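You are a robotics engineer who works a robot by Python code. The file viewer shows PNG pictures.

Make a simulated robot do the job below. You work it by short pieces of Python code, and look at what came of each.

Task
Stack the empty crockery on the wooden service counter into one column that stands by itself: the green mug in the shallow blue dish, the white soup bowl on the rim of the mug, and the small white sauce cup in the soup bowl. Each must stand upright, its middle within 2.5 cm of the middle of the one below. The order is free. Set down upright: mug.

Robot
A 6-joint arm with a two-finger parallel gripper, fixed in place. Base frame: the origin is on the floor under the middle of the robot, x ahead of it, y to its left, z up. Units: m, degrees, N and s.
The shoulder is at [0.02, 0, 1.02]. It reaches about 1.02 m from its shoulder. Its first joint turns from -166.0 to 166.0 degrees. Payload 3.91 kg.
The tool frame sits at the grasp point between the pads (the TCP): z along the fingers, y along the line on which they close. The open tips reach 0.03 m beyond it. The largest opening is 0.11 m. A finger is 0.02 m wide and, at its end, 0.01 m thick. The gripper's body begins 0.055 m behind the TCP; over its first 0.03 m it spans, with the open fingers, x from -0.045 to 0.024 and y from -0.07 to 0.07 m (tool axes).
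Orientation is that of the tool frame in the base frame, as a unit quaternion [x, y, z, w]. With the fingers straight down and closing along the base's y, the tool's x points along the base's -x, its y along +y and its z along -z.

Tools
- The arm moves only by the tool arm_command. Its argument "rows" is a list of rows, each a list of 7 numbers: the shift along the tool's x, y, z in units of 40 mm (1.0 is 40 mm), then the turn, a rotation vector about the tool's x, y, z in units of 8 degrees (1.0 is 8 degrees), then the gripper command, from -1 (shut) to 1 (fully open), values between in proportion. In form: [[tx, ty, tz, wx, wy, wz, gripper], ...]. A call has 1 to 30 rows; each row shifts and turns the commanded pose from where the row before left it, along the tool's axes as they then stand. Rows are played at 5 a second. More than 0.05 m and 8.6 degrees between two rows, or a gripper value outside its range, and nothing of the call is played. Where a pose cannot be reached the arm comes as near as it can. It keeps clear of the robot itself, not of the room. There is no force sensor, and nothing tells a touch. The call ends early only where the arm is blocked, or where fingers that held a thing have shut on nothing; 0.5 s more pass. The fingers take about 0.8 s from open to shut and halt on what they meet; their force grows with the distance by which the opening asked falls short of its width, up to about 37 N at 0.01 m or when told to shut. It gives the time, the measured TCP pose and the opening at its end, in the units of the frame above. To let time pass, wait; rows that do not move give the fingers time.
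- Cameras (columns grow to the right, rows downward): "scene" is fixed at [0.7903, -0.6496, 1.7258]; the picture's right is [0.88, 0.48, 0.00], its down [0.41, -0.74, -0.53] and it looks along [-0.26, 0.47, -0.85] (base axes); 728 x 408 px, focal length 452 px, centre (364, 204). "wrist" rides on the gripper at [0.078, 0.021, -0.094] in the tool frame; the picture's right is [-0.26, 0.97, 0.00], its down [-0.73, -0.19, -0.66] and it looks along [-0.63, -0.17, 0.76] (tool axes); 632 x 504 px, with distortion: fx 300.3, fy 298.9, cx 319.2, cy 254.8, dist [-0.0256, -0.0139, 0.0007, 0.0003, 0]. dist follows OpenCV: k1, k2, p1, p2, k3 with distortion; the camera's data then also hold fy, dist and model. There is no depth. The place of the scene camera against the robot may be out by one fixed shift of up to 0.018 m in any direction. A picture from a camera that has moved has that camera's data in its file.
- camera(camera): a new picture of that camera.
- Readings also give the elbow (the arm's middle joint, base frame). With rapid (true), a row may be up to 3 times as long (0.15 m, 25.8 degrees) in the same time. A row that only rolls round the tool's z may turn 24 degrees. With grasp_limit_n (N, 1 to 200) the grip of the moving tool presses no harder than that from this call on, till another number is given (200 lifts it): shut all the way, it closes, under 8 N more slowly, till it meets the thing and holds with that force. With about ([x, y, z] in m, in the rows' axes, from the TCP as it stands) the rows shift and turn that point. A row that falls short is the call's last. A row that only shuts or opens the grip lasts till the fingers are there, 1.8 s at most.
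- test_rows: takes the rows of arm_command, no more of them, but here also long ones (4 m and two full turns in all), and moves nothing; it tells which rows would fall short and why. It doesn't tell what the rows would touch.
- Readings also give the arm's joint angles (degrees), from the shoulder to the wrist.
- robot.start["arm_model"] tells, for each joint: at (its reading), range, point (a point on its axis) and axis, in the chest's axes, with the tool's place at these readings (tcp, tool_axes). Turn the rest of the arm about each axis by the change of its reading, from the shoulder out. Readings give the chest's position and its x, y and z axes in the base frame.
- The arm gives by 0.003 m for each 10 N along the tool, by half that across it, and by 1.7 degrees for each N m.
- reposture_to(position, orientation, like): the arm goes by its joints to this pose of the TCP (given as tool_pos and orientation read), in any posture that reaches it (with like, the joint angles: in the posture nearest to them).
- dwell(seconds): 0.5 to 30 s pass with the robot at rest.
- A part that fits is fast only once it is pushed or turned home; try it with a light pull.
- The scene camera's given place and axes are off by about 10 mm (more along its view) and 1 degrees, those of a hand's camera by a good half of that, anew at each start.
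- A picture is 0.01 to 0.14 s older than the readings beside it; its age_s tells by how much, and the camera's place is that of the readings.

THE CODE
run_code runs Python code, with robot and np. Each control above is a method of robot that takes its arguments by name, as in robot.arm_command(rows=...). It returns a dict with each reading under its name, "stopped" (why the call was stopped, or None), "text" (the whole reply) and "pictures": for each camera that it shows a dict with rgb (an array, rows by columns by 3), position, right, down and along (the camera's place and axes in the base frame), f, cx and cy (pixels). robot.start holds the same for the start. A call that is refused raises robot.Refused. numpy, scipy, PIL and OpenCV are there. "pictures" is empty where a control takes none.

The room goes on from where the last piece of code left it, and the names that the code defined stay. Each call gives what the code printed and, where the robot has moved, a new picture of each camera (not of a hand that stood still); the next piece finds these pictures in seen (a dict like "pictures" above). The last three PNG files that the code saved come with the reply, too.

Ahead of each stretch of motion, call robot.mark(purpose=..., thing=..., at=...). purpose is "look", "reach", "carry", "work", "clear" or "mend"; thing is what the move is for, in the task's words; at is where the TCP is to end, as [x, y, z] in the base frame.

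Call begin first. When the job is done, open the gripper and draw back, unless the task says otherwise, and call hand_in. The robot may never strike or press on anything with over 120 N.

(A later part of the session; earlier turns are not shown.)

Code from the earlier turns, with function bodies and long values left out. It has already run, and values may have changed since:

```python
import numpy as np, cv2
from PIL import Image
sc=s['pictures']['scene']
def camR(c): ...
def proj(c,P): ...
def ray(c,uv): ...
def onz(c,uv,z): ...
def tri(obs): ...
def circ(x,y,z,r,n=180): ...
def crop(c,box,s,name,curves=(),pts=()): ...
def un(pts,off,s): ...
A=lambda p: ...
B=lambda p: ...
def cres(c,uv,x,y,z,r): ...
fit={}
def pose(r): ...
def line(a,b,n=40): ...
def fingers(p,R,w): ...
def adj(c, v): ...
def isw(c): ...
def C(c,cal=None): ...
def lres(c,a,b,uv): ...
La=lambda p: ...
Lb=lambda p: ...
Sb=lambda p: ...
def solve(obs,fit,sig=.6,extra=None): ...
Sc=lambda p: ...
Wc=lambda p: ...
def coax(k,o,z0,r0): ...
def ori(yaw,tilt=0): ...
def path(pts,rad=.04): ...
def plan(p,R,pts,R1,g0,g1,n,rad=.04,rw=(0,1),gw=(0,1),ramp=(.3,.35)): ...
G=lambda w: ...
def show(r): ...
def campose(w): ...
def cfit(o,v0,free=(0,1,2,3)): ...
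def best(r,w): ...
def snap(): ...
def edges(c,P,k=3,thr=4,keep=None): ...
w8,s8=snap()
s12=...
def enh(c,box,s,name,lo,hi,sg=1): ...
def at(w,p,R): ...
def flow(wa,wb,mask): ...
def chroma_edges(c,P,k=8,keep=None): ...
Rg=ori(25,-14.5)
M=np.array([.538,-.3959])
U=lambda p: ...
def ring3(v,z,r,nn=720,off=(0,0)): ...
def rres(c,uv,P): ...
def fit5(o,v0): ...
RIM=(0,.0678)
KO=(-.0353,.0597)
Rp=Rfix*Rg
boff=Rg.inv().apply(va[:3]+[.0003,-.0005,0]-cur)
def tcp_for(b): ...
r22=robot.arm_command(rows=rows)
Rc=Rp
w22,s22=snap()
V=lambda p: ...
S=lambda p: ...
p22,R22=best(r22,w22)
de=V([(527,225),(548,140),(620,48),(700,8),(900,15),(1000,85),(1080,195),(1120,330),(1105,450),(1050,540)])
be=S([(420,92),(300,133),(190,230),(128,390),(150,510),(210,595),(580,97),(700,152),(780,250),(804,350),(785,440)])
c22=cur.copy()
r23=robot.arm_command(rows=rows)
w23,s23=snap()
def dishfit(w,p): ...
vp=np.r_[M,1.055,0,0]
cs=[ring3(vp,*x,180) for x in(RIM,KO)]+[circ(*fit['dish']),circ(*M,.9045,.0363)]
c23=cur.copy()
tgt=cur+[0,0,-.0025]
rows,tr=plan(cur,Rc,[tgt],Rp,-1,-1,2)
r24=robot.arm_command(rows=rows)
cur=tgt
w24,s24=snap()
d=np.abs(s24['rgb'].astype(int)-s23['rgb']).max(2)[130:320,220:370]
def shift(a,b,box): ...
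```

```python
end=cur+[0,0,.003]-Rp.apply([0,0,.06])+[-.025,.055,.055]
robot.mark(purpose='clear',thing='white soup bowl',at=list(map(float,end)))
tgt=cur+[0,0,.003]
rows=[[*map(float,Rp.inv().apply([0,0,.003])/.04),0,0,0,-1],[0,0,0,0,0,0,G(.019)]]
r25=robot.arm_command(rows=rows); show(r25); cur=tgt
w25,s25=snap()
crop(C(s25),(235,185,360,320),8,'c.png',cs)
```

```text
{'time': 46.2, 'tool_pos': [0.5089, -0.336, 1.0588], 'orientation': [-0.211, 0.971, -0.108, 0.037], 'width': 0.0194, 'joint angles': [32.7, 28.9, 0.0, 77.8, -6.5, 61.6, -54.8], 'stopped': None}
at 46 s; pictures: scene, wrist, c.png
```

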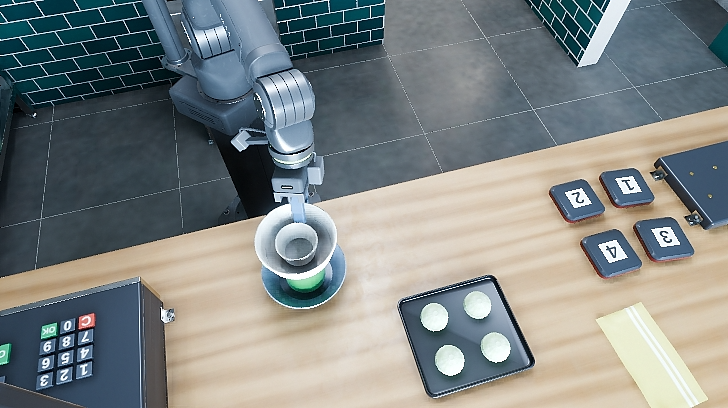

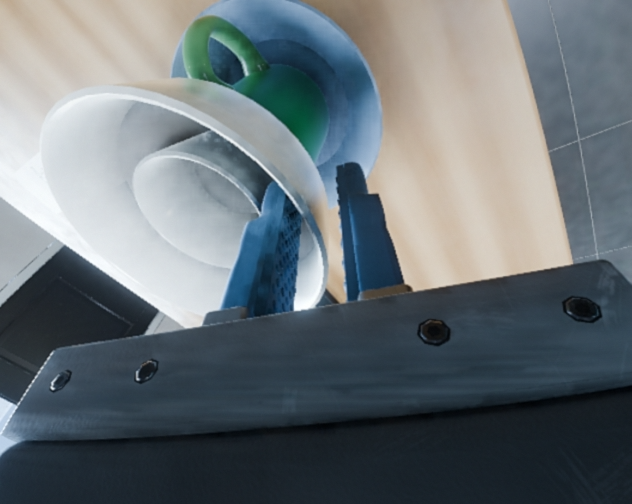

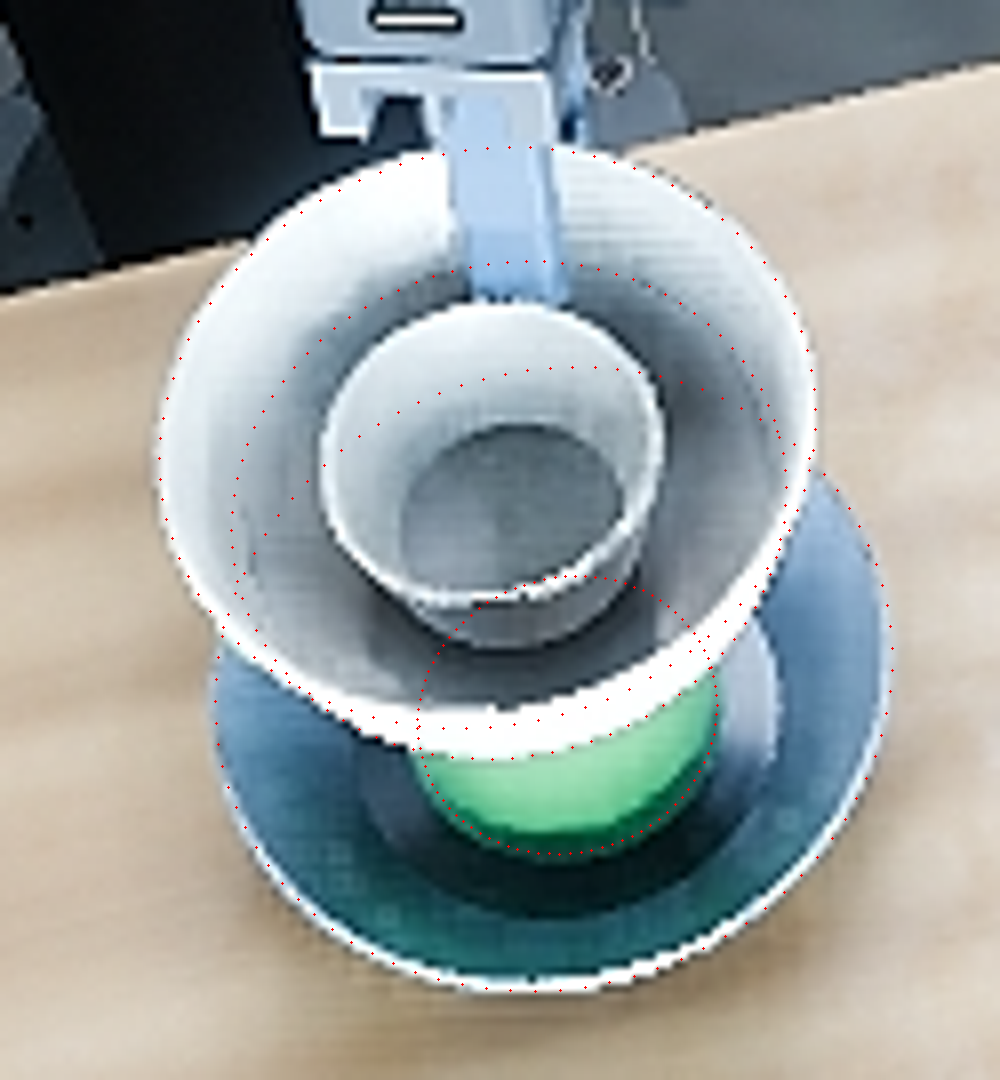

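```python
wp=cur-Rg.apply([0,0,.07])
rows,tr=plan(cur,Rp,[wp,end],Rp,G(.019),1,9,rad=.025,gw=(.45,.8),ramp=(.4,.3))
r26=robot.arm_command(rows=rows); show(r26)
w26,s26=snap()
r27=robot.dwell(seconds=1.5); show(r27)
w27,s27=snap()
print('shift',shift(s26,s27,(255,205,340,275)))
cs=[circ(*M,1.056,.0678),circ(*M,1.039,.0363),circ(*fit['dish']),circ(*M,.9045,.0363)]
crop(C(s27),(235,185,360,320),8,'c.png',cs)
crop(C(w27),(0,0,360,280),4,'b.png',cs)
d=np.abs(s27['rgb'].astype(int)-sc['rgb']).max(2); Image.fromarray(np.clip(d*3,0,255).astype('uint8')).resize((1456,816)).save('a.png')
```

```text
{'time': 48.4, 'tool_pos': [0.4765, -0.2712, 1.1736], 'orientation': [-0.212, 0.97, -0.111, 0.036], 'width': 0.11, 'joint angles': [28.0, 16.9, 0.0, 77.1, -7.3, 74.8, -51.5], 'stopped': None}
{'time': 49.9, 'tool_pos': [0.4765, -0.2712, 1.1733], 'orientation': [-0.212, 0.971, -0.11, 0.034], 'width': 0.11, 'joint angles': [28.0, 16.9, 0.0, 77.1, -7.3, 74.8, -51.5], 'stopped': None}
shift [-0.00709331  0.00798072]
at 50 s; pictures: scene, wrist, c.png, b.png, a.png
```

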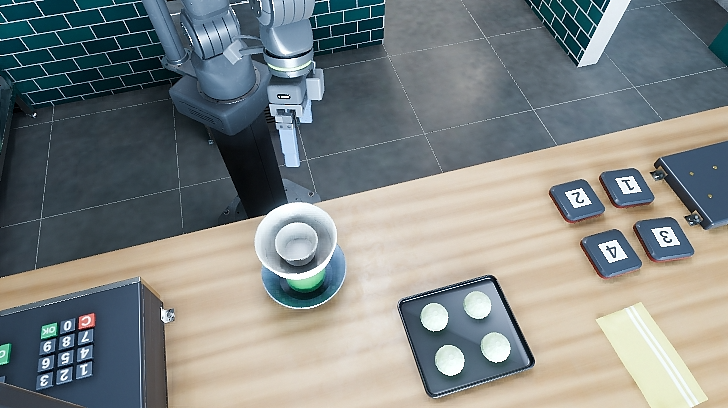

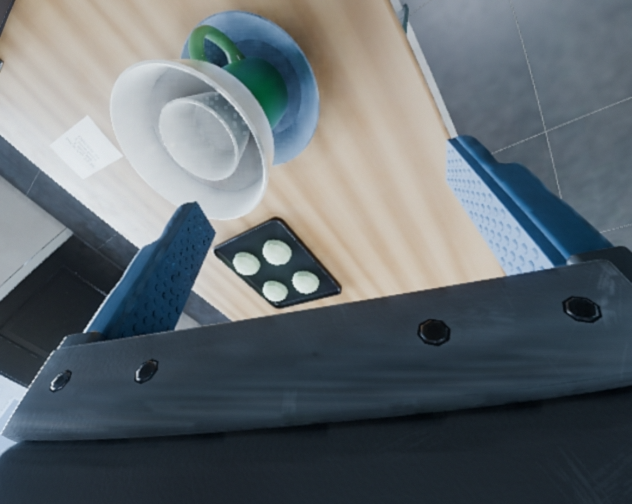

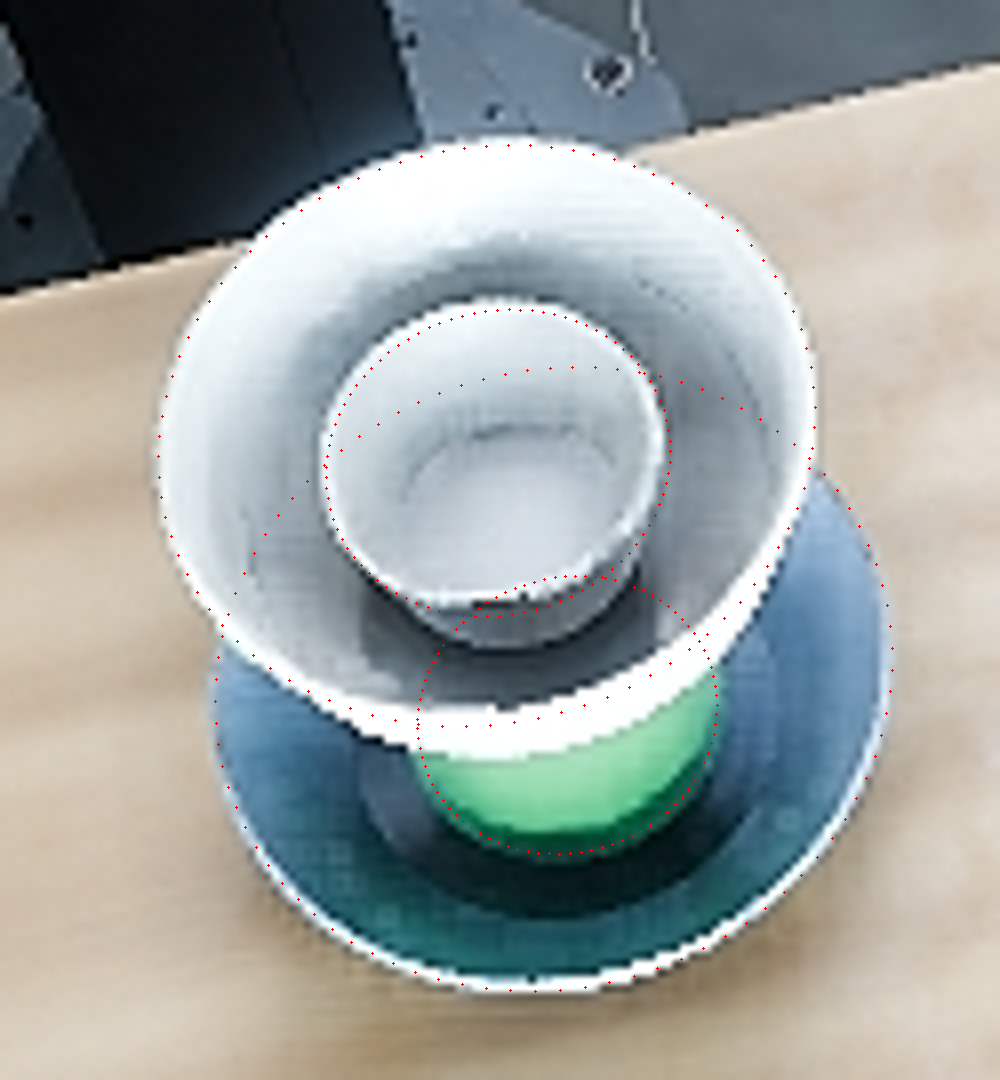

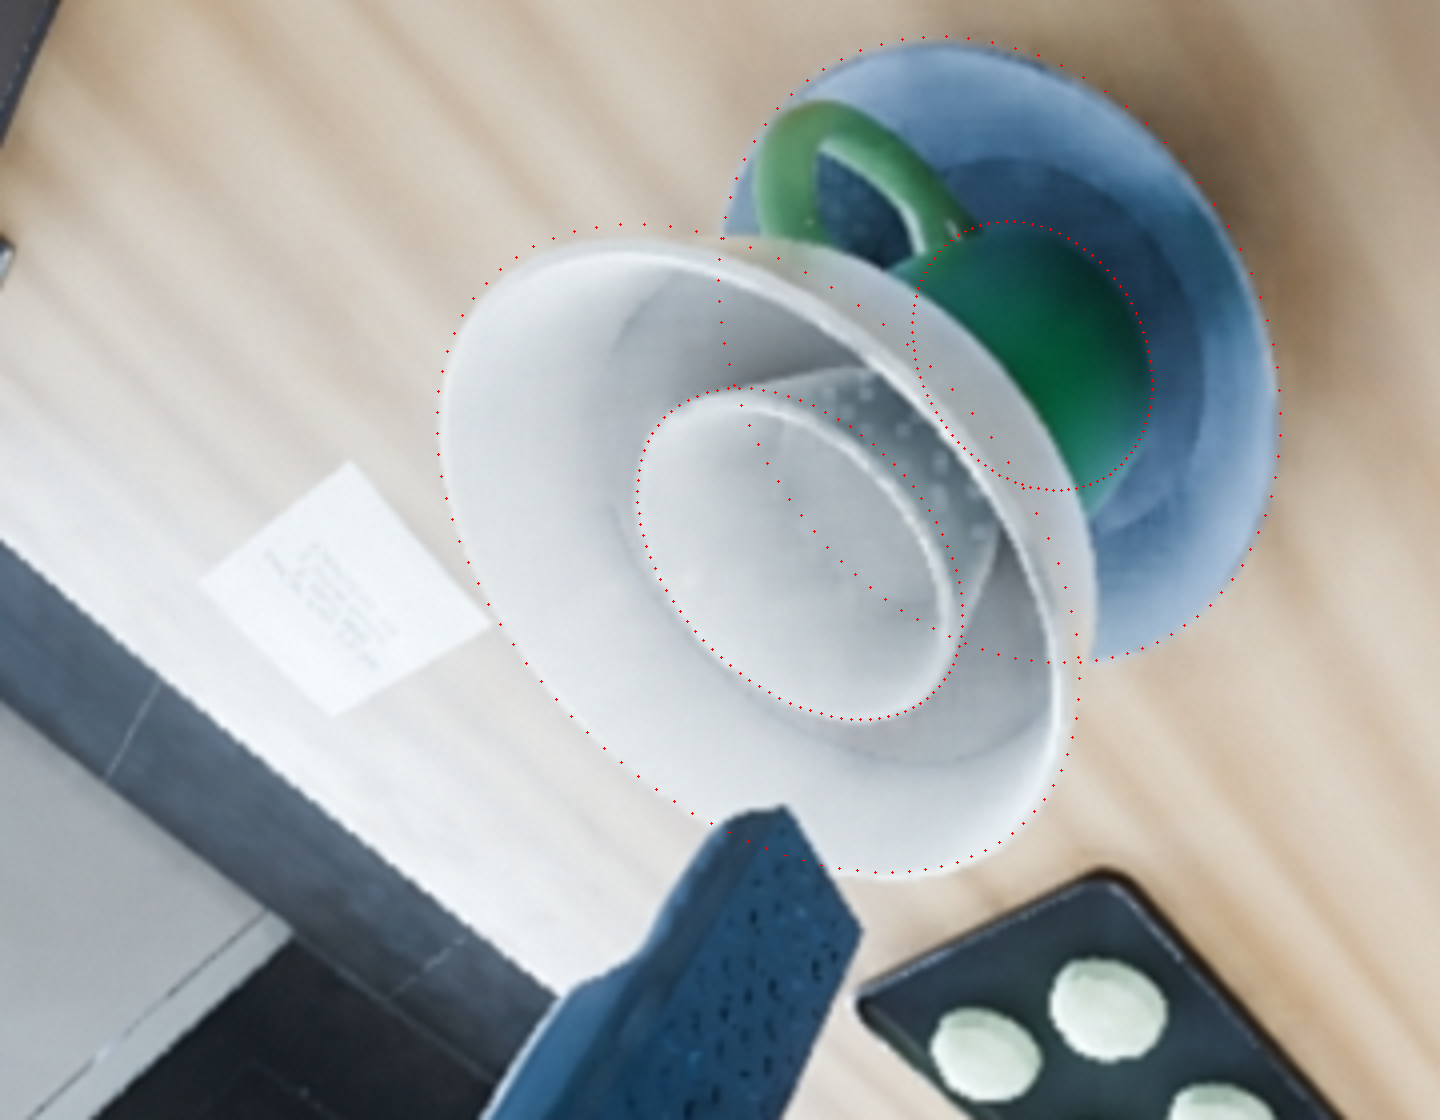

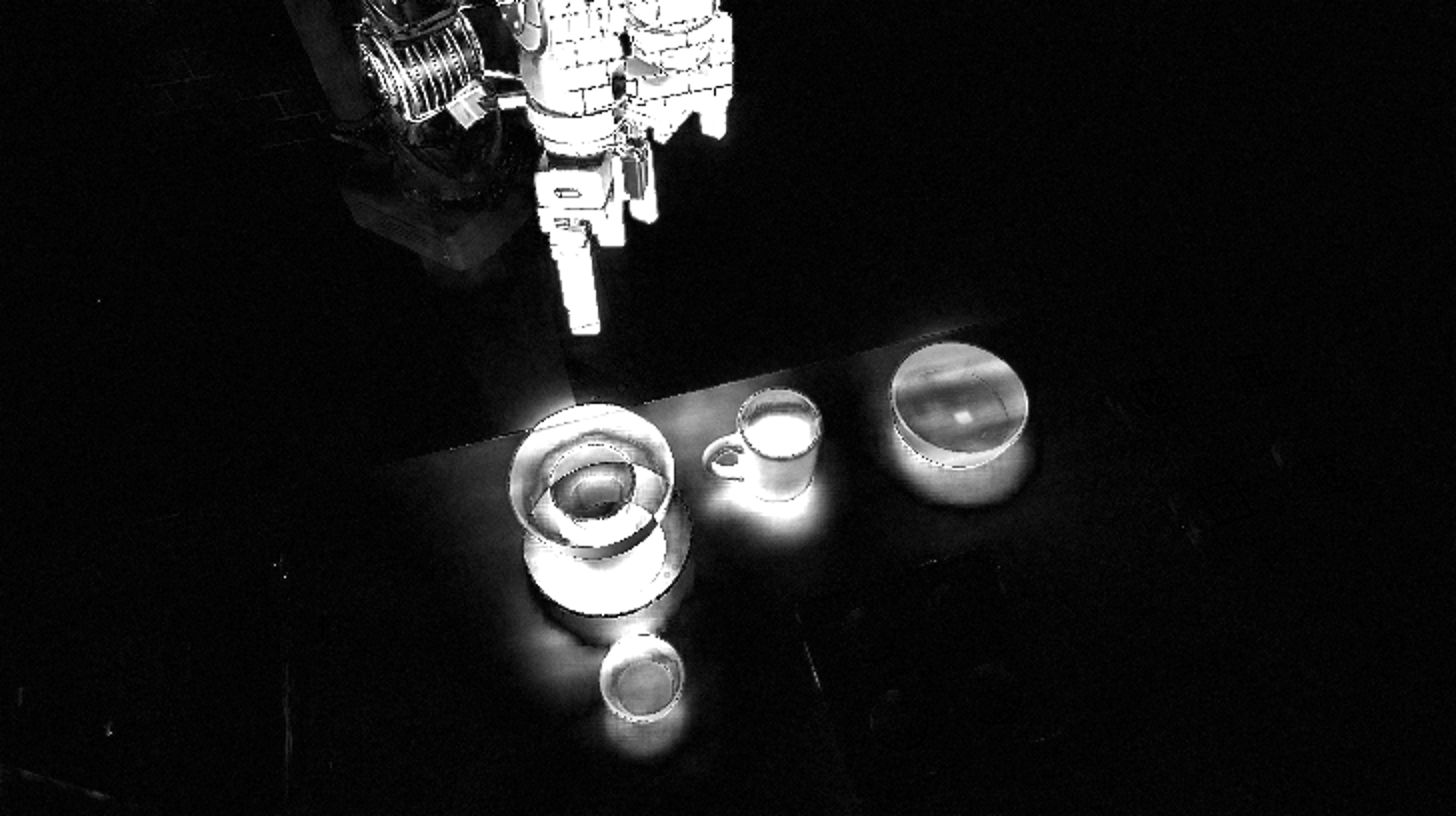

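Request:
hand_in()

```text
Handed in.
```

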